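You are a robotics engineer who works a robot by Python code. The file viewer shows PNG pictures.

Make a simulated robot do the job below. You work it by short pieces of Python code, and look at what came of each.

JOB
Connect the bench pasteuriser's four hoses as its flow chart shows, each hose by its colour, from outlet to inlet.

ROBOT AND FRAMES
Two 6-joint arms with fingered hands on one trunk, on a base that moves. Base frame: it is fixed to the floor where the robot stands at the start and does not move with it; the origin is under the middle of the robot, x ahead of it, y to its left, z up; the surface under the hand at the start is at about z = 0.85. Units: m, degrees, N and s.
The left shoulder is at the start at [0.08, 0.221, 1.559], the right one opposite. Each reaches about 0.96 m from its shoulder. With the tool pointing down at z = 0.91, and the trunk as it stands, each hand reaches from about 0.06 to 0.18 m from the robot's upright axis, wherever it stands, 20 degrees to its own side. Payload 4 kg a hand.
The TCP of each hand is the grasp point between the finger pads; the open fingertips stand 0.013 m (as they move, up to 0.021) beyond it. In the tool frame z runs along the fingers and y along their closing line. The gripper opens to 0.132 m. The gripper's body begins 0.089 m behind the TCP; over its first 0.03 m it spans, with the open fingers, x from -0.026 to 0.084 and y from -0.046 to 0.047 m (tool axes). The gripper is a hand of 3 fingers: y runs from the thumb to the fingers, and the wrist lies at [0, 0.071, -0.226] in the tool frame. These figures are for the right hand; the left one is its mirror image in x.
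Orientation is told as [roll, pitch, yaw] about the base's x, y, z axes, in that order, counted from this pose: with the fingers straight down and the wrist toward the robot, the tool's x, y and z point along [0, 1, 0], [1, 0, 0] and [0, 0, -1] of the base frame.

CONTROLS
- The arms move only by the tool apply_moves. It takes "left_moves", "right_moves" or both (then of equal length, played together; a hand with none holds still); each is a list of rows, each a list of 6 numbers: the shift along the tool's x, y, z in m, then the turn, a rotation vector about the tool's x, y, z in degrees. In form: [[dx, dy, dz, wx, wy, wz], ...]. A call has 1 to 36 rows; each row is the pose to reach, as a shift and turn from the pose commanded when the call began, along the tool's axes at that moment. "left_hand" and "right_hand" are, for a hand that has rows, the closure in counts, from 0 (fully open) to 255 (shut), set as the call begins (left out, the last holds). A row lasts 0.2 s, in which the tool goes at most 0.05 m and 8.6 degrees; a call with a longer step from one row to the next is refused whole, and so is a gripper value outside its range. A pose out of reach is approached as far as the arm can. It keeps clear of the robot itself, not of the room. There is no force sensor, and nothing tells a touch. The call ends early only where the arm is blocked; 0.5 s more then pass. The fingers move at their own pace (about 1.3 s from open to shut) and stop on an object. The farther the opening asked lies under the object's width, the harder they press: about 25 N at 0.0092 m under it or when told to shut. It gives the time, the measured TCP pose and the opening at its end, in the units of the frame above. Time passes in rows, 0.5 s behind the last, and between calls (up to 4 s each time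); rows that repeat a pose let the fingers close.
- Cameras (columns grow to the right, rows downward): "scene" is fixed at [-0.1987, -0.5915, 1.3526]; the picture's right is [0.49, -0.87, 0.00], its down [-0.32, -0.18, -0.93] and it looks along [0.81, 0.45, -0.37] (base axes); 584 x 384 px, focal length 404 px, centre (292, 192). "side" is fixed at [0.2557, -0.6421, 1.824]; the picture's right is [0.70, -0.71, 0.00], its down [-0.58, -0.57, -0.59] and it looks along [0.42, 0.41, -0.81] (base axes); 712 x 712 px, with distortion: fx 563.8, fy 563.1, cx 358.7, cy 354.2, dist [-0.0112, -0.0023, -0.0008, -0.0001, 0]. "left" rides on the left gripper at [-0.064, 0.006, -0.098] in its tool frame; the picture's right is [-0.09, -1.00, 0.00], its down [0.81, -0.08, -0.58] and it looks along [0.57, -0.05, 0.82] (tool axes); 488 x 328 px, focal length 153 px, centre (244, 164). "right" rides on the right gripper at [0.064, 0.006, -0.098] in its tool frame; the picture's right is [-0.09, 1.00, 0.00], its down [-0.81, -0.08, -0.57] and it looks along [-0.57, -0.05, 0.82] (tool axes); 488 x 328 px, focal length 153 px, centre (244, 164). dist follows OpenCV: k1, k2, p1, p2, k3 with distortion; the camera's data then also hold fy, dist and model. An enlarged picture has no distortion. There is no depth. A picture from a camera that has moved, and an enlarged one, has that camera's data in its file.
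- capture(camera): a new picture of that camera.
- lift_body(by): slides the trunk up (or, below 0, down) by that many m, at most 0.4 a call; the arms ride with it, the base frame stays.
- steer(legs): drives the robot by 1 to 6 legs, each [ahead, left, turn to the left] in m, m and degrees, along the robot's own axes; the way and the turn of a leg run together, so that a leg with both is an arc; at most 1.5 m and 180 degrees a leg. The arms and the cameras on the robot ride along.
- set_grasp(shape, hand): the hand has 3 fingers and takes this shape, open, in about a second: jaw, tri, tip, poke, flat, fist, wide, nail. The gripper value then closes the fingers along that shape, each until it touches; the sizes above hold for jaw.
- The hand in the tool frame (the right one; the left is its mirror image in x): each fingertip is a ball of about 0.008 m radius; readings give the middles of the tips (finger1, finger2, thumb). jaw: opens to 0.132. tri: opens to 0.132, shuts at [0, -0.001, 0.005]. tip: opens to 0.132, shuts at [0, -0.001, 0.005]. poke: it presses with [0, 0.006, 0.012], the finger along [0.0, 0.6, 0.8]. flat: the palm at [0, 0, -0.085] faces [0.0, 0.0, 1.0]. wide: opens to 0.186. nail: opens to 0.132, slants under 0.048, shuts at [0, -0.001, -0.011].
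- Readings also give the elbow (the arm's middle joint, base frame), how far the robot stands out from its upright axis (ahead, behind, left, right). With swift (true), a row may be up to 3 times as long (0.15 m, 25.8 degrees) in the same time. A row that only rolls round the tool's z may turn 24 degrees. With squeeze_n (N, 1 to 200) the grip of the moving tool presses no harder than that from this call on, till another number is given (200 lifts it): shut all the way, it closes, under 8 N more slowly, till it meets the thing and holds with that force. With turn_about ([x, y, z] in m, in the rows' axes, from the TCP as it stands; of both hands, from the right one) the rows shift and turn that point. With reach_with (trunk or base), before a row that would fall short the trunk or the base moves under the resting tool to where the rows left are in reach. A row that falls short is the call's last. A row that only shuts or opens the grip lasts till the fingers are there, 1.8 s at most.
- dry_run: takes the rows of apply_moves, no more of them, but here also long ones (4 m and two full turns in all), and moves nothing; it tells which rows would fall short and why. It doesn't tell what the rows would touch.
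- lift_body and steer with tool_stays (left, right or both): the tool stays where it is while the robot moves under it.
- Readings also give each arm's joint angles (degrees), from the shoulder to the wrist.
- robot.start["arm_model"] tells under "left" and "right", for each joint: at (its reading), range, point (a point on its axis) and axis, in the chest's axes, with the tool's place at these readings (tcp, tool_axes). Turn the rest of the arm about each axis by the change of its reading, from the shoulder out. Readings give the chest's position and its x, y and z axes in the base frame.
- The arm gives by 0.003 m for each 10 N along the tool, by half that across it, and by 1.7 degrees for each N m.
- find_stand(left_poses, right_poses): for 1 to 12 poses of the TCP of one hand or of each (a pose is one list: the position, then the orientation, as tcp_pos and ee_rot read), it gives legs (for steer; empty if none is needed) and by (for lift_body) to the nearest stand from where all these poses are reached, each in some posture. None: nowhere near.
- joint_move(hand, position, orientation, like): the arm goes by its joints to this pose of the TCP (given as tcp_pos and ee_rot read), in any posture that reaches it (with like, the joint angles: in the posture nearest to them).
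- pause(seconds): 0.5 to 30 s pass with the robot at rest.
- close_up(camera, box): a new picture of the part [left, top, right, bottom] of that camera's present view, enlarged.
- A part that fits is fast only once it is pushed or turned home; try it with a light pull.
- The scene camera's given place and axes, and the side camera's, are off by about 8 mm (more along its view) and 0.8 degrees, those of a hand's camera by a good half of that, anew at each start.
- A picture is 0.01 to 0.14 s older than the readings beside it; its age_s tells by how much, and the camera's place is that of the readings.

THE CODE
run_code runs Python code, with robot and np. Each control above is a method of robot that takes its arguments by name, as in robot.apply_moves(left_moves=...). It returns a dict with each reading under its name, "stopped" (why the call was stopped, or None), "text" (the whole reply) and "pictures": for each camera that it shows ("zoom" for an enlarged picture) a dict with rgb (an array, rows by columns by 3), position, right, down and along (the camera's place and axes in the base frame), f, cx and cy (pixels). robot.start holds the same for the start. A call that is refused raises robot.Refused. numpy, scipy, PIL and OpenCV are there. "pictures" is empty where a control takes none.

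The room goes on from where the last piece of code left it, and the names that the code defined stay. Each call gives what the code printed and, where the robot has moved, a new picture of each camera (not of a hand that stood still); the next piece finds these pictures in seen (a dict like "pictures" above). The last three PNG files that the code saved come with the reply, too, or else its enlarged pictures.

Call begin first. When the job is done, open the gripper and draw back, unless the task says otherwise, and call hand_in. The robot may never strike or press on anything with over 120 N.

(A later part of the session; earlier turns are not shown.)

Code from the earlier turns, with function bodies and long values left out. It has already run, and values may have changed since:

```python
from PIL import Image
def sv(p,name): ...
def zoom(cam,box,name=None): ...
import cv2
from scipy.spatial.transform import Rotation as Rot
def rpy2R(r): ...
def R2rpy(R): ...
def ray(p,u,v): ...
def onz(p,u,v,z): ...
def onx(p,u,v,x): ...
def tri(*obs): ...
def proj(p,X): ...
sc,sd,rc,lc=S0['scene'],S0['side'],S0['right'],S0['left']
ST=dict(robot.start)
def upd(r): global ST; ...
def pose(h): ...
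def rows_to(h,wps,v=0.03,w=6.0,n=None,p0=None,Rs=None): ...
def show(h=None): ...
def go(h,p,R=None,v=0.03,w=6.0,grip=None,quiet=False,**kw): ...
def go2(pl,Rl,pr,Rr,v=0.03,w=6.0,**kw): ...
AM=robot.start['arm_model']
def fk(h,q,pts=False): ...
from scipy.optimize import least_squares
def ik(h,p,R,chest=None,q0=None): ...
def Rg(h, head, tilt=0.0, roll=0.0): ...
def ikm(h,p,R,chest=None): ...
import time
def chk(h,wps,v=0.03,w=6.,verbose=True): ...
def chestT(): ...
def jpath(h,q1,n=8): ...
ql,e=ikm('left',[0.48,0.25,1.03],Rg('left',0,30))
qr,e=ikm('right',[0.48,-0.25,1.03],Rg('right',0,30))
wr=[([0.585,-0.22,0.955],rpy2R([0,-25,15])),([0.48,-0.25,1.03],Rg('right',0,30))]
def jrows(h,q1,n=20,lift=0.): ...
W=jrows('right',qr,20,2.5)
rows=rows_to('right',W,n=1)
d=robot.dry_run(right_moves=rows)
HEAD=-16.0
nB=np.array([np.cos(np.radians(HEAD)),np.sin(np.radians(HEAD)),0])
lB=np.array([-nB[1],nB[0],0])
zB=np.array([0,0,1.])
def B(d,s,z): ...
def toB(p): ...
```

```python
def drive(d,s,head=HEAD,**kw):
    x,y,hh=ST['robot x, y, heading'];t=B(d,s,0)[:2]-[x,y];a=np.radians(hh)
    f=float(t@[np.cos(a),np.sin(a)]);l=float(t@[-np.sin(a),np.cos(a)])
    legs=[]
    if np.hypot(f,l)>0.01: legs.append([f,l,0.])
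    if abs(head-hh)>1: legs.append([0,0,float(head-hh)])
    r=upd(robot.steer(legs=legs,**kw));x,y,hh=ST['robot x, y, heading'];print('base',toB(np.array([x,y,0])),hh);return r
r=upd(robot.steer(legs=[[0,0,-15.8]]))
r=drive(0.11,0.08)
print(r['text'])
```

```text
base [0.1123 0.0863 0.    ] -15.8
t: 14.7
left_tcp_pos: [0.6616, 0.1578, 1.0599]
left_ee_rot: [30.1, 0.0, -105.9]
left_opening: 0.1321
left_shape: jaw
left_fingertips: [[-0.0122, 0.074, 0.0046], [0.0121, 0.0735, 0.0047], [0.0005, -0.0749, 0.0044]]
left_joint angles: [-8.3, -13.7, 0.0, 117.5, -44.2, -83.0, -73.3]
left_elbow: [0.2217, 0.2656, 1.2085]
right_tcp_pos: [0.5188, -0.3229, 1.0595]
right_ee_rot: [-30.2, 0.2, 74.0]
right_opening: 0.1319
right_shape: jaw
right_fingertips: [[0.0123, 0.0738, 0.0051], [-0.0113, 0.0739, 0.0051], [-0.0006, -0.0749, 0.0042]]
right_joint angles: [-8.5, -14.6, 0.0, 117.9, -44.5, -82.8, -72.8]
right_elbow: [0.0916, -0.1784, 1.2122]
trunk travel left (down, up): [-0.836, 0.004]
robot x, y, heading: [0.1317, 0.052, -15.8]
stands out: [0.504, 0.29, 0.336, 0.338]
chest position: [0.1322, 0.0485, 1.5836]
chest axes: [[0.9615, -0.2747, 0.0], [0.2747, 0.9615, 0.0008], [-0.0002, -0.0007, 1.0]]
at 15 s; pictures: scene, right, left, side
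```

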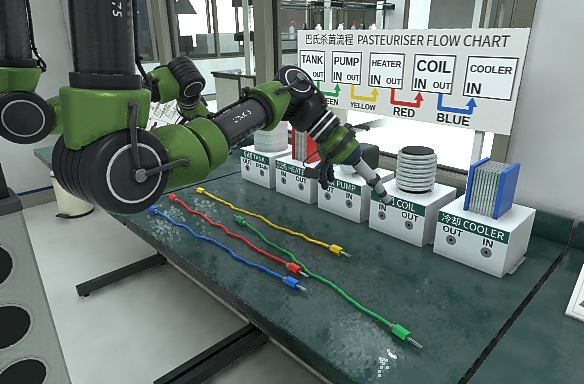

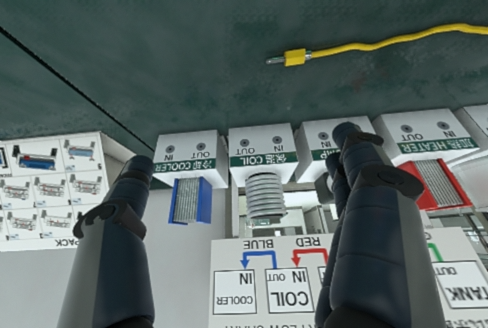

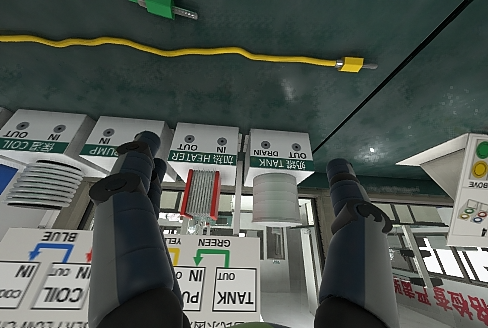

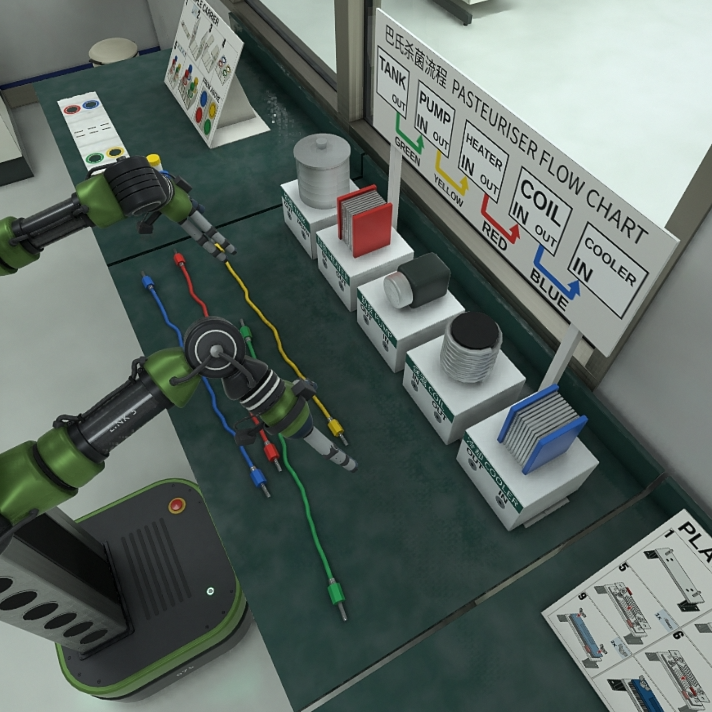

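```python
PN=['tank_out','tank_drain','heat_in','heat_out','pump_out','pump_in','coil_in','coil_out','cool_out','cool_in']
cap=lambda c: robot.capture(camera=c)['pictures'][c]
Lp,Rp=seen['left'],seen['right']
P={}
for n,(p,u,v) in zip(PN,[(Lp,297,145),(Lp,266,144),(Lp,220,141),(Lp,189,138),(Lp,109,132),(Rp,323,136),(Rp,277,139),(Rp,244,143),(Rp,201,147),(Rp,170,150)]):
    o,d=ray(p,u,v);X=o+d*(0.808-o@nB)/(d@nB);P[n]=X;print(n,toB(X))
P['pump_out']=B(.808,0.088,0.91)
def projN(p,X):
    d=np.asarray(X)-p['position'];z=d@p['along'];return np.stack([p['cx']+p['f']*(d@p['right'])/z,p['cy']+p['f']*(d@p['down'])/z],-1)
def rect(p,C,eu,ev,half=(0.025,0.025),res=0.0002):
    a=np.arange(-half[0],half[0]+1e-9,res);b=np.arange(-half[1],half[1]+1e-9,res)
    G=C+a[None,:,None]*eu+b[:,None,None]*ev
    m=projN(p,G).astype(np.float32)
    return cv2.remap(p['rgb'],m[...,0],m[...,1],cv2.INTER_CUBIC)
def zoom_at(cam,full,X,rad,name=None):
    c=proj(full,X);z=(X-full['position'])@full['along']
    H,W=full['rgb'].shape[:2]
    h=max(rad*full['f']/z,H/12);w=h*W/H
    l=np.clip(c[0]-w,0,max(0,W-2*w));t=np.clip(c[1]-h,0,max(0,H-2*h))
    return zoom(cam,[int(l),int(t),int(min(W,l+2*w)),int(min(H,t+2*h))],name)
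ims=[]
for cam,n in [('left','tank_out'),('left','heat_out'),('right','coil_in'),('side','coil_in'),('scene','cool_in')]:
    z=zoom_at(cam,seen[cam],P[n],0.03);ims.append(rect(z,P[n],-lB,-zB))
Image.fromarray(np.hstack(ims)).save('a.png')
```

```text
tank_out [0.808  0.4795 0.9015]
tank_drain [0.808  0.4002 0.9062]
heat_in [0.808  0.2867 0.9085]
heat_out [0.808  0.2121 0.9073]
pump_out [0.808  0.0277 0.9091]
pump_in [0.808  0.0147 0.9   ]
coil_in [ 0.808  -0.0961  0.8978]
coil_out [ 0.808  -0.1785  0.9017]
cool_out [ 0.808  -0.2882  0.9033]
cool_in [ 0.808  -0.3692  0.9048]
at 15 s; pictures: a.png
```

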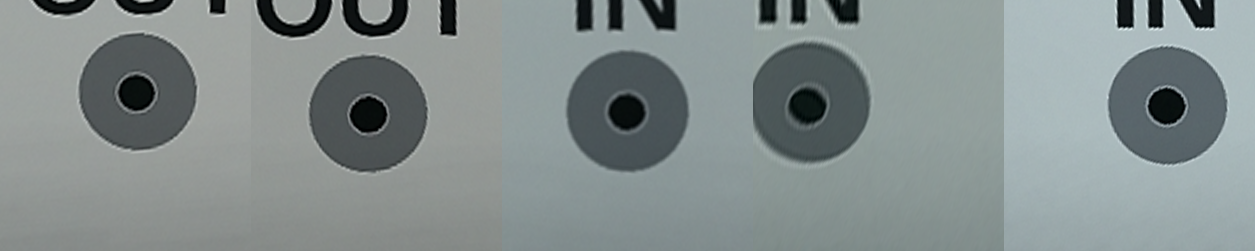

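```python
res=0.0002
yy,xx=np.mgrid[-68:69,-68:69]*res;rr=np.hypot(xx,yy)
TPL=cv2.GaussianBlur(np.where(rr<0.0036,0.08,np.where(rr<0.012,0.55,1.)).astype(np.float32),(0,0),1.5)
def det_port(cam,full,X,half=0.036,calf=None):
    f_=calf(cam,full) if calf else full
    c=proj(f_,X);H,W=full['rgb'].shape[:2]
    if (X-f_['position'])@f_['along']<0.03 or not(12<c[0]<W-12 and 12<c[1]<H-12): return None
    z=zoom_at(cam,f_,X,half);zc=calf(cam,z) if calf else z
    im=rect(zc,X,-lB,-zB,(half,half)).astype(np.float32).mean(2)
    m=cv2.matchTemplate(im,TPL,cv2.TM_CCOEFF_NORMED);_,sco,_,(i,j)=cv2.minMaxLoc(m)
    if sco<0.88 or i in(0,m.shape[1]-1) or j in(0,m.shape[0]-1): return None
    di=.5*(m[j,i-1]-m[j,i+1])/(m[j,i-1]-2*m[j,i]+m[j,i+1]);dj=.5*(m[j-1,i]-m[j+1,i])/(m[j-1,i]-2*m[j,i]+m[j+1,i])
    Y=X+(-half+(i+di+68)*res)*(-lB)+(-half+(j+dj+68)*res)*(-zB)
    d=Y-zc['position'];xy=np.array([d@zc['right'],d@zc['down']])/(d@zc['along'])
    return dict(cam=cam,xy=xy,pos=np.array(z['position']),R=np.array([z['right'],z['down'],z['along']]).T,score=sco,Y=Y)
OBS=[];VIEW=[0]
def collect(cam,names=PN,calf=None,half=0.036):
    full=cap(cam);VIEW[0]+=1;out=[]
    for n in names:
        o=det_port(cam,full,P[n],half,calf)
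        if o: o['n']=n;o['view']=VIEW[0];OBS.append(o);out.append('%s(%.2f)'%(n,o['score']))
    print(cam,out)
for n in PN: P[n]=B(0.808,toB(P[n])[1],0.908)
for c in ('left','right','side','scene'): collect(c)
r=go2(B(0.66,0.40,0.97),Rg('left',HEAD,15),B(0.66,-0.22,0.97),Rg('right',HEAD,15))
for c in ('left','right','scene'): collect(c)
print(ST['t'])
```

```text
left ['tank_out(0.95)', 'tank_drain(0.97)', 'heat_in(0.96)', 'heat_out(0.96)', 'pump_in(0.96)', 'coil_in(0.97)', 'coil_out(0.98)']
right ['heat_in(0.98)', 'heat_out(0.98)', 'pump_in(0.98)', 'coil_in(0.99)', 'coil_out(0.99)', 'cool_out(0.99)', 'cool_in(0.99)']
side ['tank_out(0.96)', 'tank_drain(0.97)', 'heat_in(0.96)', 'heat_out(0.96)', 'pump_out(0.96)', 'pump_in(0.96)', 'coil_in(0.97)', 'coil_out(0.97)', 'cool_out(0.97)', 'cool_in(0.97)']
scene ['pump_out(0.95)', 'pump_in(0.95)', 'coil_in(0.96)', 'coil_out(0.96)', 'cool_out(0.97)', 'cool_in(0.97)']
left [0.7473 0.2021 0.968 ] [15.3, -0.1, -106.1] open 0.1321 q [3.3, 4.1, 0.0, 88.1, -40.0, -77.6, -84.1]
right [ 0.5746 -0.3921  0.9677] [-14.8, -0.2, 74.2] open 0.1319 q [1.9, 3.9, 0.0, 88.4, -40.1, -79.1, -83.4]
left ['tank_out(0.94)', 'tank_drain(0.96)', 'heat_in(0.95)']
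right ['pump_out(0.96)', 'coil_in(0.90)', 'coil_out(0.98)', 'cool_out(0.98)', 'cool_in(0.98)']
scene ['pump_out(0.95)', 'pump_in(0.95)', 'coil_in(0.96)', 'coil_out(0.94)', 'cool_out(0.97)', 'cool_in(0.97)']
16.2
at 16 s; pictures: scene, right, left, side, 094_zoom.png, 095_zoom.png, 096_zoom.png
```

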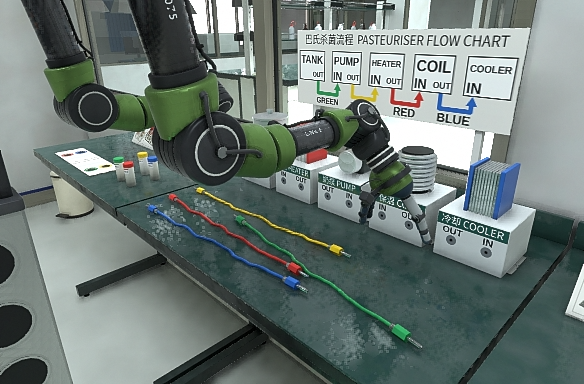

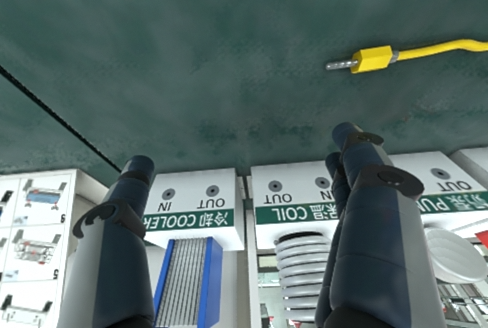

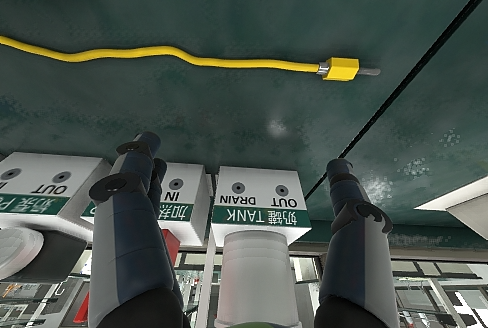

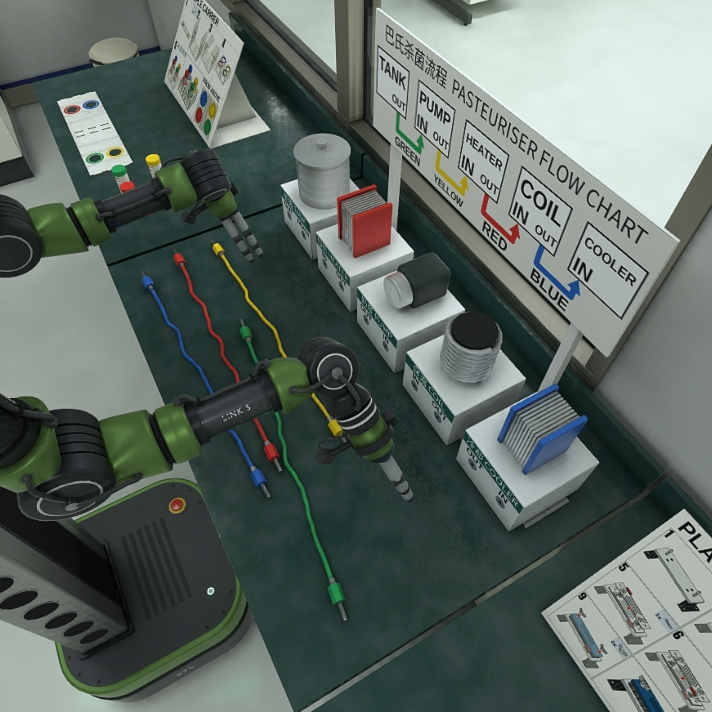

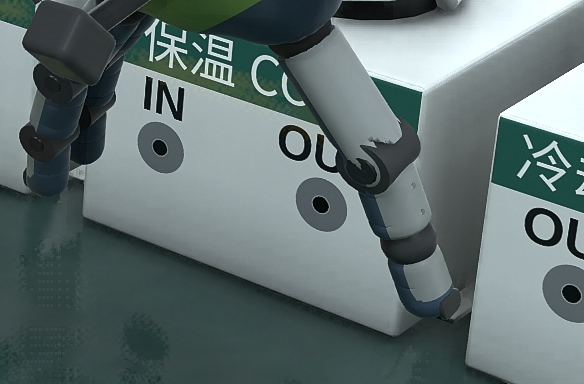

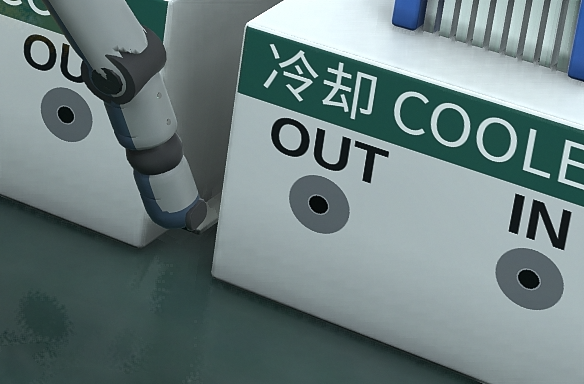

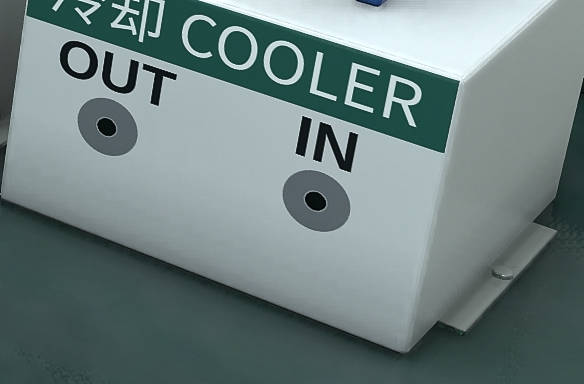

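```python
sets=[((0.70,0.30,0.96,35,30,0),(0.70,-0.12,0.96,-35,30,0)),
      ((0.66,0.40,0.97,-25,35,0),(0.66,-0.22,0.97,25,35,0)),
      ((0.72,0.33,0.98,0,10,20),(0.72,-0.14,0.98,0,10,-20)),
      ((0.70,0.25,0.96,0,40,-20),(0.70,-0.07,0.96,0,40,20)),
      ((0.73,0.43,0.95,10,20,0),(0.73,0.04,0.95,20,20,0)),
      ((0.62,0.35,0.96,0,30,0),(0.62,-0.15,0.96,0,30,0))]
for a,b in sets:
    pl,Rl=B(*a[:3]),Rg('left',HEAD+a[3],a[4],a[5]);pr,Rr=B(*b[:3]),Rg('right',HEAD+b[3],b[4],b[5])
    if not(chk('left',[(pl,Rl)],verbose=False) and chk('right',[(pr,Rr)],verbose=False)): print('skip',a);continue
    go2(pl,Rl,pr,Rr);upd(robot.pause(seconds=0.7))
    for c in ('left','right'): collect(c)
Image.new('RGB',(8,8)).save('a.png')
```

```text
left [0.755  0.0962 0.96  ] [29.9, 0.2, -71.0] open 0.1321 q [-15.9, 14.9, 0.0, 69.2, -45.8, -100.8, -30.2]
right [ 0.6416 -0.3097  0.9601] [-30.0, 0.2, 38.9] open 0.1319 q [-16.9, 16.0, 0.0, 67.4, -45.4, -101.2, -28.7]
left ['tank_out(0.95)', 'tank_drain(0.94)', 'heat_in(0.95)', 'heat_out(0.95)']
right ['pump_in(0.95)', 'coil_in(0.96)', 'coil_out(0.96)', 'cool_out(0.97)', 'cool_in(0.98)']
left [0.7439 0.2044 0.9715] [35.1, 0.1, -130.7] open 0.1321 q [15.0, -7.8, 0.0, 95.7, -19.5, -39.4, -107.1]
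right [ 0.5725 -0.3916  0.97  ] [-35.1, 0.3, 99.0] open 0.1319 q [13.0, -8.2, 0.0, 95.7, -22.1, -39.5, -103.8]
left ['tank_out(0.95)', 'tank_drain(0.95)', 'heat_in(0.96)', 'heat_out(0.96)', 'coil_in(0.94)']
right ['tank_out(0.97)', 'pump_in(0.98)', 'coil_in(0.98)', 'coil_out(0.98)', 'cool_out(0.98)', 'cool_in(0.98)']
left [0.7822 0.117  0.98  ] [9.7, 20.0, -106.3] open 0.1321 q [-14.0, 19.9, 0.0, 63.3, -60.4, -90.9, -71.0]
right [ 0.6553 -0.3356  0.9788] [-9.9, 20.1, 73.7] open 0.1319 q [-15.8, 21.3, 0.0, 61.1, -60.2, -92.5, -68.9]
left ['tank_out(0.92)', 'tank_drain(0.93)', 'heat_in(0.92)']
right ['coil_in(0.97)', 'coil_out(0.97)', 'cool_out(0.98)', 'cool_in(0.98)']
left [0.7408 0.0465 0.9601] [40.0, -20.1, -105.9] open 0.1321 q [-10.1, -1.8, 0.0, 88.1, -33.2, -62.3, -49.4]
right [ 0.6528 -0.2581  0.9616] [-39.8, -20.2, 73.9] open 0.1319 q [-11.8, -1.9, 0.0, 88.3, -33.4, -63.4, -48.1]
left ['tank_out(0.91)', 'heat_in(0.96)', 'heat_out(0.96)', 'pump_out(0.96)', 'pump_in(0.97)', 'coil_in(0.97)', 'coil_out(0.98)']
right ['heat_in(0.96)', 'heat_out(0.96)', 'pump_out(0.97)', 'pump_in(0.97)', 'coil_in(0.97)', 'coil_out(0.98)', 'cool_in(0.98)']
left [0.8225 0.2112 0.9491] [20.2, 0.0, -96.1] open 0.1321 q [4.9, 15.5, 0.0, 69.3, -43.6, -74.2, -69.1]
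right [ 0.7128 -0.1627  0.9504] [-20.5, 0.2, 94.2] open 0.1319 q [-26.3, 17.6, 0.0, 66.1, -44.2, -74.0, -67.3]
left ['tank_out(0.93)', 'tank_drain(0.93)', 'heat_out(0.94)']
right ['tank_out(0.96)', 'pump_out(0.97)', 'pump_in(0.98)', 'coil_in(0.98)']
left [0.6914 0.1671 0.9617] [29.8, 0.0, -105.9] open 0.1321 q [-4.6, -10.0, 0.0, 97.9, -45.8, -69.4, -64.6]
right [ 0.5539 -0.3162  0.9609] [-30.0, -0.2, 74.3] open 0.1319 q [-9.8, -9.5, 0.0, 97.3, -46.6, -72.8, -61.0]
left ['tank_out(0.96)', 'tank_drain(0.96)', 'heat_in(0.96)', 'pump_in(0.96)']
right ['heat_out(0.97)', 'coil_in(0.98)', 'coil_out(0.98)', 'cool_out(0.98)']
at 37 s; pictures: scene, right, left, side, a.png
```

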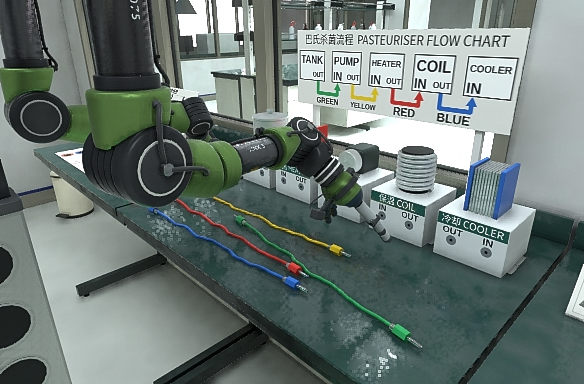

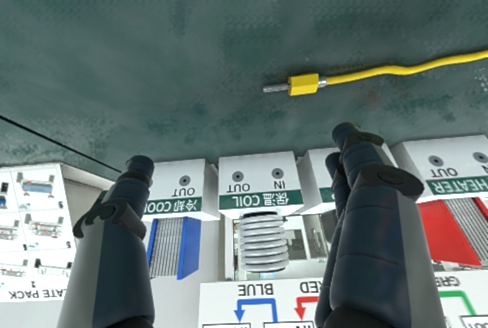

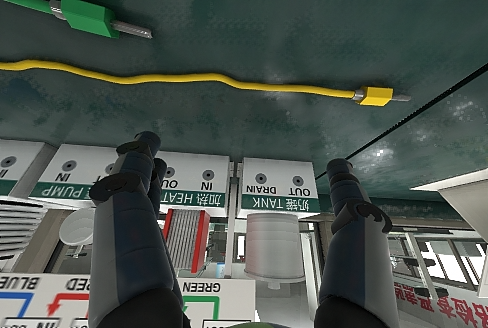

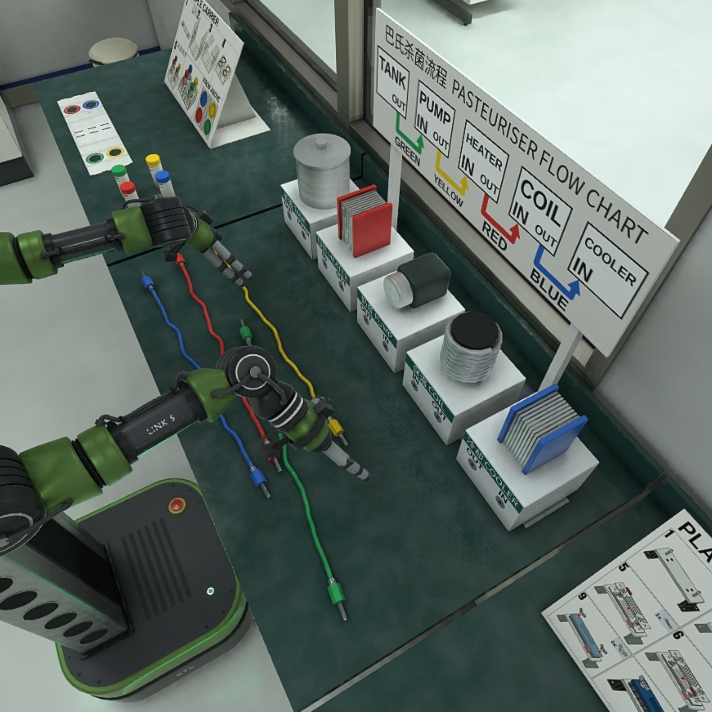

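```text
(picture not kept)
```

```python
from scipy.sparse import lil_matrix
CAMS=['left','right','side','scene']
def BA():
    global CAL,P
    views=sorted({o['view'] for o in OBS if o['cam'] in('left','right')});vi={v:i for i,v in enumerate(views)}
    n0=30+24
    def f(x):
        Pp=x[:30].reshape(10,3);C=x[30:54].reshape(4,6);V=x[54:].reshape(-1,6);out=[]
        RC=Rot.from_rotvec(C[:,3:]).as_matrix();RV=Rot.from_rotvec(V[:,3:]).as_matrix()
        for o in OBS:
            k=CAMS.index(o['cam']);pos=o['pos']+o['R']@C[k,:3];R=o['R']@RC[k]
            if k<2: j=vi[o['view']];pos=pos+V[j,:3];R=RV[j]@R
            d=R.T@(Pp[PN.index(o['n'])]-pos)
            out+=list((d[:2]/d[2]-o['xy'])/(0.0012 if k<2 else 0.0003))
        out+=list((C[:2]/([.005]*3+[.009]*3)).ravel())+list((C[2:]/([.01]*3+[.014]*3)).ravel())+list((V/([.0007]*3+[.0026]*3)).ravel())
        return np.array(out)
    x0=np.r_[np.array([P[n] for n in PN]).ravel(),np.zeros(24+6*len(views))]
    s=least_squares(f,x0,loss='soft_l1',f_scale=2.,x_scale=0.001)
    x=s.x;cov=np.linalg.inv(s.jac.T@s.jac);sd_=np.sqrt(np.diag(cov))
    CAL={c:x[30+6*i:36+6*i] for i,c in enumerate(CAMS)}
    for i,n in enumerate(PN): P[n]=x[3*i:3*i+3];print(n,toB(P[n]),sd_[3*i:3*i+3]*1000)
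    for i,c in enumerate(CAMS): print(c,CAL[c][:3]*1000,np.degrees(CAL[c][3:]),'sd',sd_[30+6*i:33+6*i]*1000)
    print('rms',np.sqrt(np.mean(s.fun[:2*len(OBS)]**2)),'view sd',x[54:].reshape(-1,6).std(0)*[1e3,1e3,1e3,57.3,57.3,57.3])
BA()
def cal(cam,p):
    if p.get('cal'): return p
    R=np.array([p['right'],p['down'],p['along']]).T;q=dict(p);q['cal']=True
    q['position']=np.array(p['position'])+R@CAL[cam][:3];R=R@Rot.from_rotvec(CAL[cam][3:]).as_matrix()
    q['right'],q['down'],q['along']=R.T
    return q
```

```text
tank_out [0.813  0.479  0.9007] [1.2276 0.9701 1.328 ]
tank_drain [0.8127 0.3988 0.9007] [1.0525 0.8975 1.2127]
heat_in [0.8125 0.2886 0.9007] [0.8973 0.8381 1.0877]
heat_out [0.8123 0.2085 0.9006] [0.8206 0.8063 1.0207]
pump_out [0.812  0.0982 0.9005] [0.8344 0.8031 0.9869]
pump_in [0.8119 0.0181 0.9004] [0.8105 0.7849 0.9998]
coil_in [ 0.8116 -0.0922  0.9004] [0.8535 0.8134 1.0693]
coil_out [ 0.8114 -0.1723  0.9003] [0.9163 0.8579 1.1553]
cool_out [ 0.8112 -0.2826  0.9002] [1.0648 0.979  1.2998]
cool_in [ 0.811  -0.3628  0.9002] [1.1578 1.1389 1.425 ]
left [-3.5457 -4.3736 -1.5711] [-0.059   0.1761  0.4493] sd [0.9961 1.2447 0.9288]
right [ 4.4549 -1.3749  8.0723] [-0.145  -0.0852  0.4933] sd [0.8472 1.094  0.8635]
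side [ 4.4829  5.2786 -4.9918] [-0.0619  0.1646  0.0048] sd [7.2371 6.1721 3.379 ]
scene [-3.2502  1.175  -3.484 ] [ 0.0426 -0.6633  0.1486] sd [6.482  7.8544 3.2174]
rms 0.12590322847778096 view sd [0.3159 0.3326 0.3057 0.0399 0.0591 0.0505]
at 37 s; pictures: none, as the robot has not moved
```

```python
PH=-16.14
aP=np.array([np.cos(np.radians(PH)),np.sin(np.radians(PH)),0]);lP=np.cross(zB,aP)
def zc(cam,X,rad,name=None):
    full=cal(cam,cap(cam)); return cal(cam,zoom_at(cam,full,np.array(X),rad,name))
def topview(cam,X,half=(0.06,0.04),z=None,grid=True,res=0.0002):
    p=zc(cam,X,max(half)*0.9)
    im=rect(p,np.array(X),-lB,-nB,half,res).copy()
    if grid:
        H,W=im.shape[:2]
        for k in np.arange(-.2,.21,.01):
            u=int(round((k+half[0])/res));v=int(round((k+half[1])/res))
            for w_ in np.arange(-.2,.21,.01):
                v=int(round((w_+half[1])/res))
                if 0<=u<W and 0<=v<H: cv2.circle(im,(u,v),3 if abs(k)+abs(w_)<1e-6 else 1,(255,255,255),-1)
    return im
X=onz(cal('right',seen['right']),303,84,0.861);print(toB(X));Xy=X
ims=[topview(c,X) for c in ('right','scene')]
X=onz(cal('left',seen['left']),377,96,0.861);print(toB(X))
ims2=[topview(c,X) for c in ('left','side')]
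Image.fromarray(np.vstack([np.hstack(ims),np.hstack(ims2)])).save('a.png')
z1=zc('right',Xy,0.02,'b.png')
```

```text
[ 0.6429 -0.0795  0.861 ]
[0.6247 0.4991 0.861 ]
at 37 s; pictures: a.png, b.png
```

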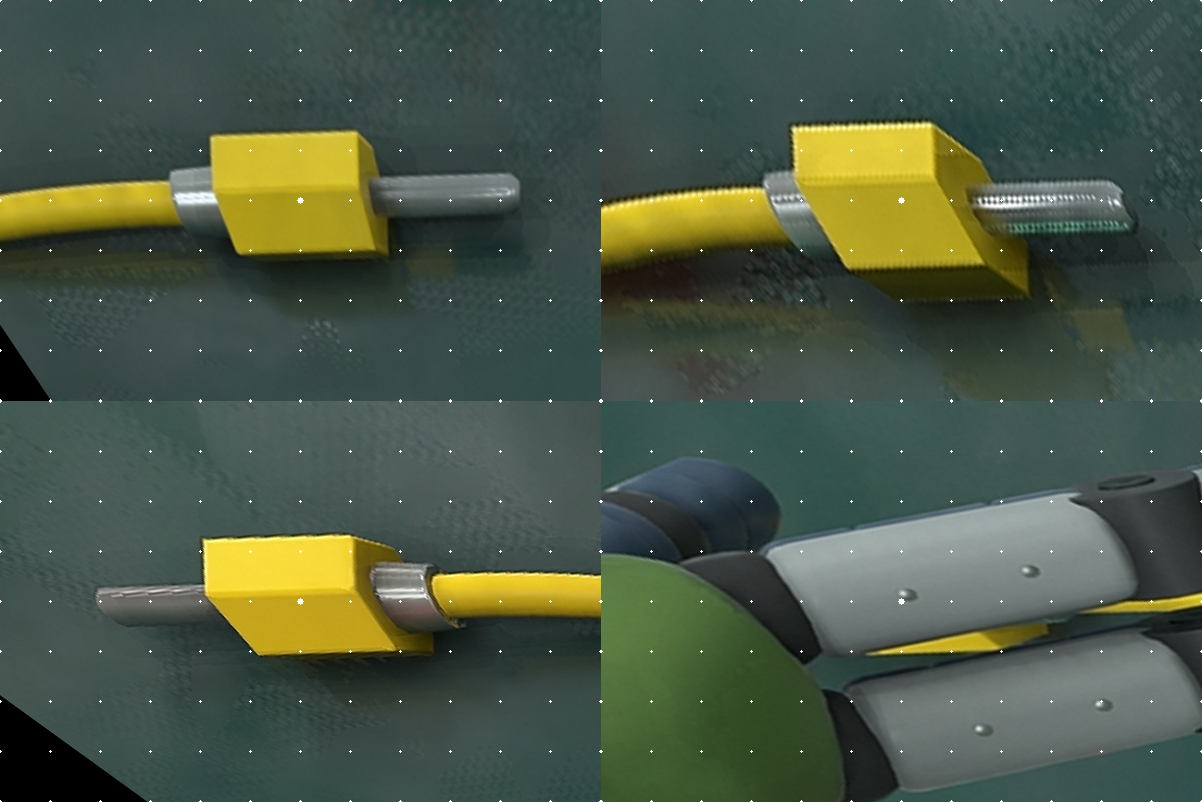

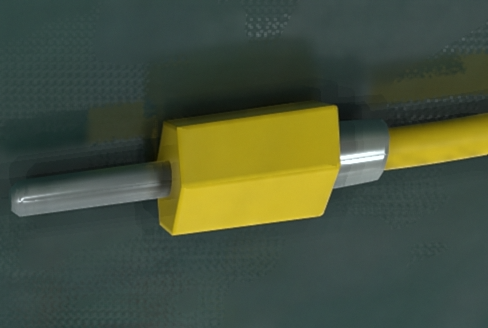

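```python
cr=cal('right',cap('right'));cs=cal('scene',cap('scene'))
def rp(u,v): return Xy-lB*(u*.0002-.06)-nB*(v*.0002-.04)
# k: vertex angle about the axis (0 = far side, 60,120 = top edges, 180 = near side), e: -1 rear, +1 front
ob=[(cr,211,136,60,-1),(cr,358,131,60,1),(cr,214,193,120,-1),(cr,360,190,120,1),(cr,240,255,180,-1),(cr,376,251,180,1),(cr,388,257,240,1),(cr,374,148,0,1),
    (cs,191,125,60,-1),(cs,334,123,60,1),(cs,195,183,120,-1),(cs,338,181,120,1),(cs,247,269,180,-1),(cs,384,267,180,1),(cs,290,299,240,-1),(cs,429,297,240,1)]
def f(x):
    c=x[:3];a=np.array([np.cos(x[3])*np.cos(x[4]),np.sin(x[3])*np.cos(x[4]),np.sin(x[4])]);e1=np.cross(zB,a);e1/=np.linalg.norm(e1);e2=np.cross(a,e1);out=[]
    for p,u,v,k,e in ob:
        V=c+a*e*x[7]/2+x[6]*(np.cos(np.radians(k)+x[5])*e1+np.sin(np.radians(k)+x[5])*e2)
        d=rp(u,v)-p['position'];d/=np.linalg.norm(d);w=V-p['position'];out+=list((w-d*(w@d))*1000)
    return out
s=least_squares(f,np.r_[Xy,np.radians(-105),0,0,.0115,.028]);print(toB(s.x[:3]),np.degrees(s.x[3:6]),s.x[6:],np.abs(s.fun).max())
for sh in ('jaw','tri','tip'):
    upd(robot.set_grasp(shape=sh,hand='right'))
    for g in (170,215):
        r=upd(robot.apply_moves(right_moves=[[0]*6],right_hand=g));print(sh,g,r['right_opening'],r['right_fingertips'])
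    p=pose('right')[0]
    Image.fromarray(np.hstack([cv2.resize(zc('scene',p+[0,0,0.03],0.07)['rgb'],(584,384)),cv2.resize(zc('side',p+[0,0,0.03],0.07)['rgb'],(384,384)),cv2.resize(cap('right')['rgb'],(571,384))])).save(sh+'.png')
```

```text
[ 0.6444 -0.0792  0.8584] [-104.3284   -0.6852    1.2962] [0.0105 0.0279] 0.7693314076785418
jaw 170 0.0423 [[0.0116, 0.0299, 0.0046], [-0.0123, 0.0289, 0.0051], [-0.0005, -0.0306, 0.0044]]
jaw 215 0.018 [[0.0128, 0.0155, 0.0054], [-0.0121, 0.0157, 0.0052], [-0.0004, -0.0167, 0.0036]]
tri 170 0.0438 [[0.012, 0.0298, 0.0055], [-0.0112, 0.0305, 0.0044], [-0.0005, -0.0301, 0.0044]]
tri 215 0.0203 [[0.0121, 0.0178, 0.0034], [-0.0128, 0.0173, 0.0039], [-0.0002, -0.0152, 0.0032]]
tip 170 0.0439 [[0.0113, 0.0292, 0.0049], [-0.0124, 0.0287, 0.0052], [0.0004, -0.0307, 0.004]]
tip 215 0.0211 [[0.0114, 0.0179, 0.005], [-0.0124, 0.0181, 0.0049], [-0.0001, -0.0182, 0.0027]]
at 51 s; pictures: scene, right, side, jaw.png, tri.png, tip.png
```

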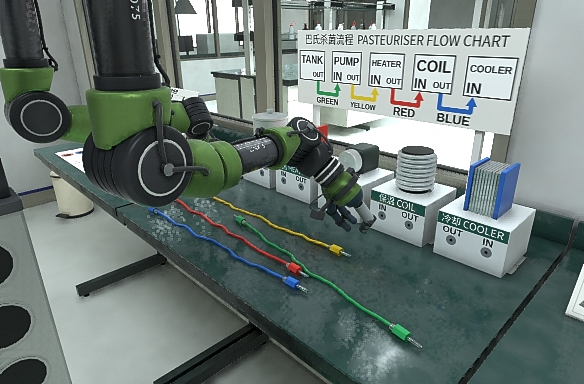

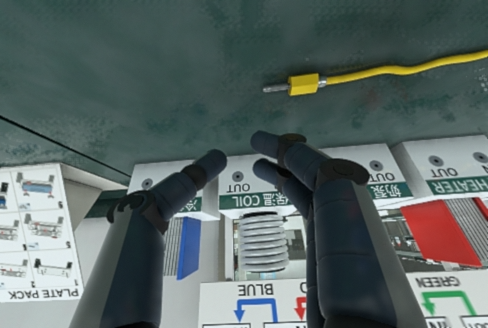

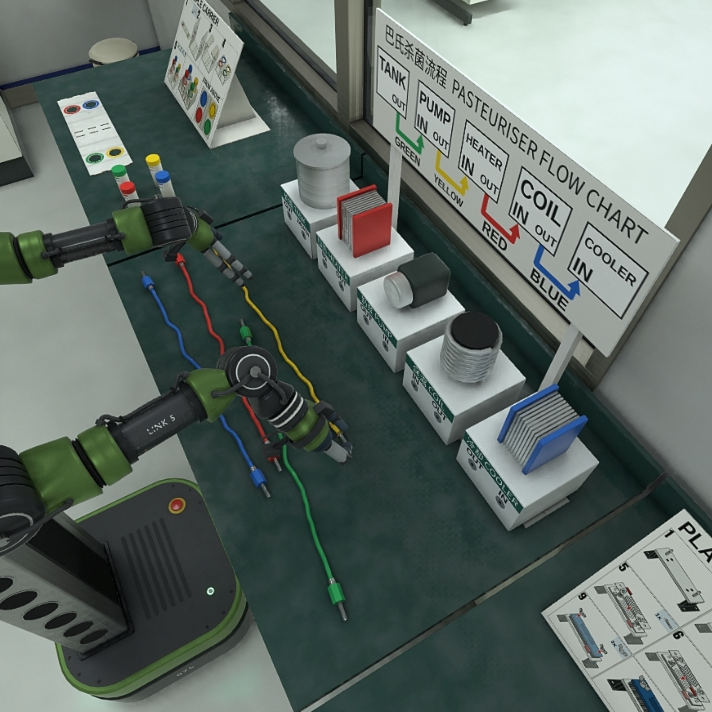

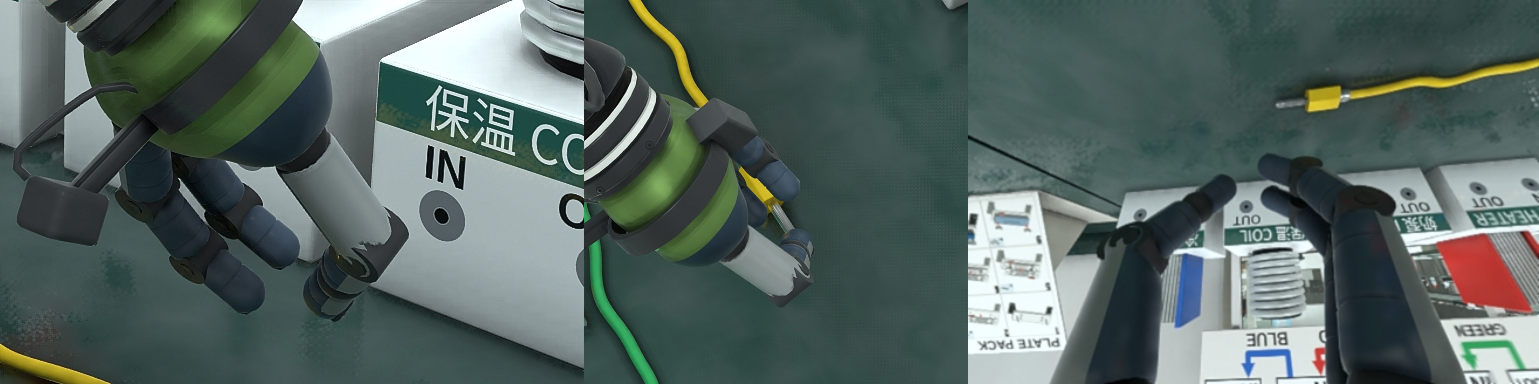

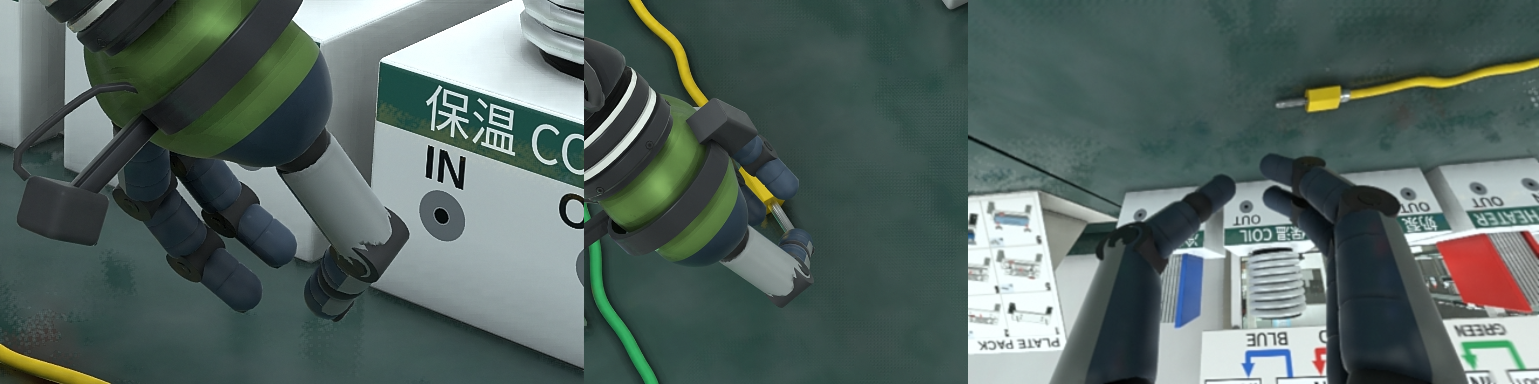

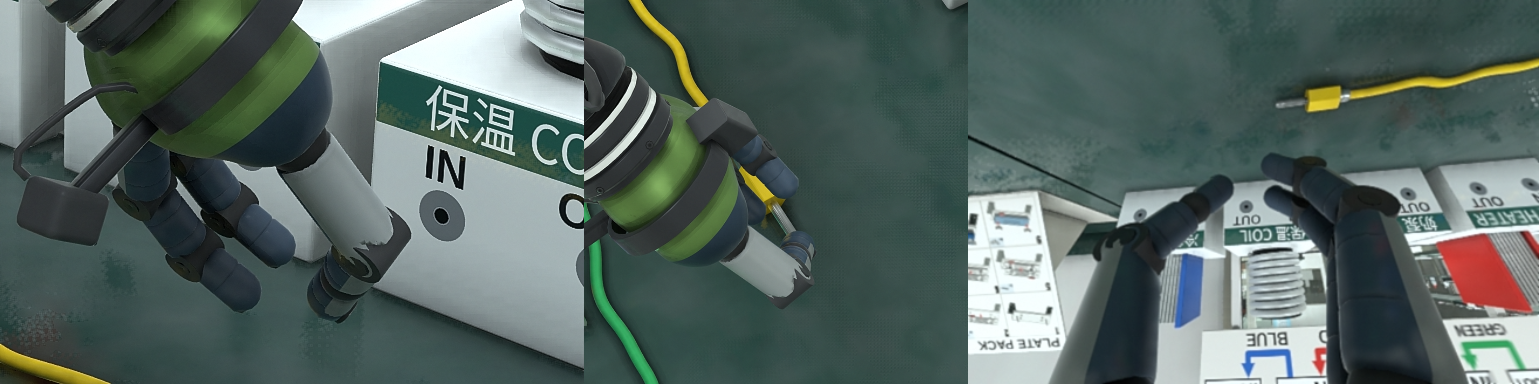

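```python
upd(robot.set_grasp(shape='jaw',hand='right'))
def Rx(a): c,s=np.cos(a),np.sin(a);return np.array([[1,0,0],[0,c,-s],[0,s,c]])
def Ry(a): c,s=np.cos(a),np.sin(a);return np.array([[c,0,s],[0,1,0],[-s,0,c]])
def Rz(a): c,s=np.cos(a),np.sin(a);return np.array([[c,-s,0],[s,c,0],[0,0,1]])
rad=np.radians;deg=np.degrees
m=AM['right'];T0=np.array(m['tool_axes']).T;Wt=T0.T@(np.array(m['point'][5])-m['tcp']);CC=Ry(rad(129.64)).T@T0
MY=np.diag([1,-1,1.]);MX=np.diag([-1,1,1.])
LIM=np.array([[-107,107],[-66,124],[20,147],[-164,164],[-115,115],[-172,172.]])
def aik(h,p,R,base):
    bx,by,hh,cz=base;A=Rz(rad(hh));p=A.T@(p-[bx,by,cz]);R=A.T@R
    if h=='left': p=MY@p;R=MY@R@MX
    w=p+R@Wt-[0.074,-0.2205,0];q0=-np.arctan2(w[1],w[0]);r=np.hypot(w[0],w[1]);D=np.hypot(r,w[2]);L1,L2=.377,.3441
    c=(D*D-L1*L1-L2*L2)/(2*L1*L2)
    if abs(c)>1: return None,-99
    b=np.arccos(c);a1=np.arctan2(w[2],r)-np.arctan2(L2*np.sin(b),L1+L2*np.cos(b))
    q1=deg(a1)+84.;q3=deg(b)+12.11;phi=a1+rad(q3-5.78)
    M=(Rz(-q0)@Ry(-phi)).T@R@CC.T
    be=np.arccos(np.clip(M[0,0],-1,1));q4=np.arctan2(M[1,0],-M[2,0]);q6=np.arctan2(M[0,1],M[0,2])
    q=np.array([deg(q0),q1,q3,deg(q4),-deg(be),deg(q6)])
    mg=min(np.min(q-LIM[:,0]),np.min(LIM[:,1]-q),deg(be)-5,(r-0.12)*300)
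    return q,mg
def curbase():
    c,A=chestT();return (c[0],c[1],deg(np.arctan2(A[1,0],A[0,0])),c[2])
for h in('left','right'): print(aik(h,*pose(h),curbase()),ST[h+'_joint angles'])
TILT=7.
def seqposes(h,pick,ph,port):
    out=[];pre=port-aP*0.09
    out.append((pick+[0,0,0.06],Rg(h,ph,TILT)));out.append((pick,Rg(h,ph,TILT)))
    dh=(PH-ph+180)%360-180
    for s in (0.33,0.66,1): out.append((pick+(pre-pick)*s+[0,0,0.05*(1-s)+0.01],Rg(h,ph+dh*s,TILT)))
    out.append((port-aP*0.012,Rg(h,PH,TILT)));out.append((port-aP*0.05+[0,0,0.07],Rg(h,PH,TILT)))
    return out
def margin(h,poses,base):
    mg=99;qp=None
    for p,R in poses:
        q,m_=aik(h,p,R,base)
        if q is None: return -99
        if qp is not None and np.abs(q-qp).max()>150: return -98
        qp=q;mg=min(mg,m_)
    return mg
def search(h,poses,top=5,heads=(-30,-20,-10,0,10,20,30),ds=(0.0,0.05,0.11)):
    o=[]
    for d in ds:
      for s in np.arange(-0.5,0.71,0.05):
        for dh in heads:
          for cz in (1.58,1.5,1.42,1.34):
            b=B(d,s,0);o.append((round(margin(h,poses,(b[0],b[1],HEAD+dh,cz)),1),d,round(s,2),dh,cz))
    o.sort(reverse=True);return o[:top]
t0=time.time()
for h in('left','right'):
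    print('green L',h,search(h,seqposes(h,B(.587,.225,.86),75,P['tank_out'])))
    print('green R',h,search(h,seqposes(h,B(.56,-.05,.86),-110,P['pump_in'])))
print(time.time()-t0)
```

```text
(array([ -4.4375,  -9.3552,  97.3526, -45.6094, -69.5249, -65.0396]), np.float64(45.475068578838105)) [-4.6, -10.0, 0.0, 98.0, -45.8, -69.4, -64.7]
(array([ -9.722 ,  -8.8113,  96.6735, -46.6954, -72.9753, -61.1984]), np.float64(42.02473916014711)) [-9.8, -9.5, 0.0, 97.4, -46.7, -72.9, -61.0]
green L left [(np.float64(-2.9), 0.11, np.float64(0.25), -10, 1.58), (np.float64(-3.3), 0.05, np.float64(0.3), -30, 1.58), (np.float64(-4.4), 0.11, np.float64(0.4), -30, 1.58), (np.float64(-4.5), 0.11, np.float64(0.2), -10, 1.58), (np.float64(-4.7), 0.05, np.float64(0.25), -30, 1.58)]
green R left [(np.float64(17.7), 0.11, np.float64(-0.1), -20, 1.58), (np.float64(17.4), 0.11, np.float64(-0.05), -30, 1.58), (np.float64(15.0), 0.11, np.float64(-0.0), -30, 1.58), (np.float64(12.8), 0.11, np.float64(-0.1), -30, 1.58), (np.float64(12.3), 0.11, np.float64(-0.1), -10, 1.5)]
green L right [(np.float64(-3.9), 0.11, np.float64(0.35), 20, 1.42), (np.float64(-6.9), 0.11, np.float64(0.35), 10, 1.34), (np.float64(-6.9), 0.11, np.float64(0.3), 30, 1.42), (np.float64(-7.2), 0.11, np.float64(0.4), 10, 1.42), (np.float64(-7.3), 0.05, np.float64(0.35), 30, 1.42)]
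green R right [(np.float64(6.2), 0.11, np.float64(0.5), 30, 1.58), (np.float64(5.9), 0.11, np.float64(0.45), 30, 1.58), (np.float64(5.4), 0.11, np.float64(0.65), 30, 1.42), (np.float64(3.9), 0.11, np.float64(0.45), 20, 1.58), (np.float64(3.4), 0.11, np.float64(0.55), 30, 1.5)]
1.6603569984436035
at 52 s; pictures: scene, right, side
```

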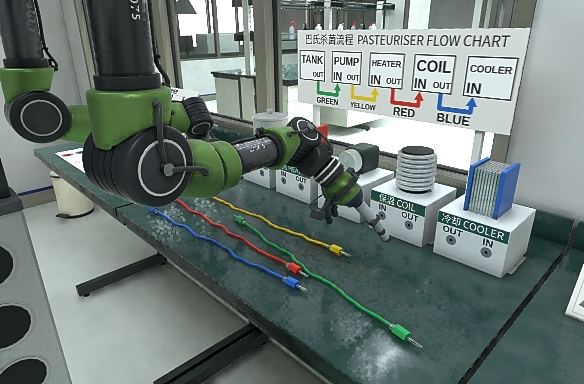

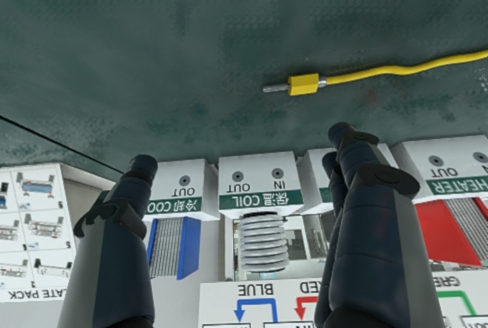

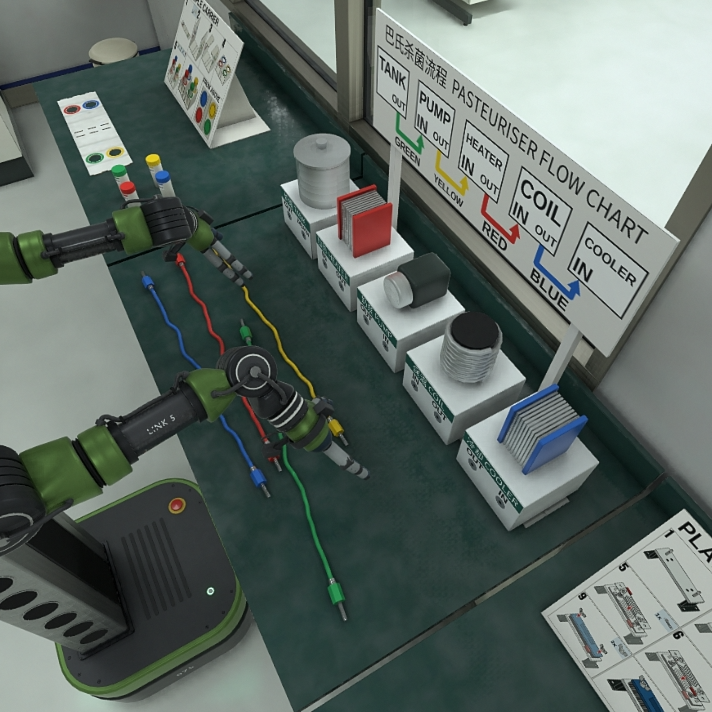

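```python
csd=cal('side',sd);csc=cal('scene',sc)
b1=curbase()
def body(p,b): return Rz(rad(b[2])).T@(p-[b[0],b[1],0])
for z in (0.2,0.25,0.3,0.35):
    print(z,body(onz(csd,185,621,z),(0,0,0)),body(onz(csd,210,591,z),b1),'front',body(onz(csd,195,562,z),(0,0,0)),body(onz(csd,228,635,z),(0,0,0)))
for u,v in [(77,292),(155,383)]: print(toB(onz(csc,u,v,0.05)))
for u,v in [(133,208),(168,198)]: print('tube',toB(onz(csd,u,v,0.85)))
Xg=onz(cal('side',seen['side']),245,330,0.859);print(toB(Xg))
Image.fromarray(np.hstack([topview(c,Xg) for c in ('side','left')])).save('a.png')
```

```text
0.2 [ 0.1464 -0.1139  0.2   ] [ 0.1419 -0.1144  0.2   ] front [ 0.2566 -0.0068  0.2   ] [ 0.2058 -0.2221  0.2   ]
0.25 [ 0.1497 -0.1304  0.25  ] [ 0.147  -0.1305  0.25  ] front [ 0.2565 -0.0266  0.25  ] [ 0.2073 -0.2353  0.25  ]
0.3 [ 0.153  -0.1469  0.3   ] [ 0.152  -0.1467  0.3   ] front [ 0.2564 -0.0464  0.3   ] [ 0.2088 -0.2485  0.3   ]
0.35 [ 0.1563 -0.1634  0.35  ] [ 0.1571 -0.1629  0.35  ] front [ 0.2563 -0.0662  0.35  ] [ 0.2102 -0.2616  0.35  ]
[0.407  1.5118 0.05  ]
[0.4205 0.6408 0.05  ]
tube [0.4885 0.7642 0.85  ]
tube [0.5819 0.7583 0.85  ]
[0.585  0.2316 0.859 ]
at 52 s; pictures: a.png
```

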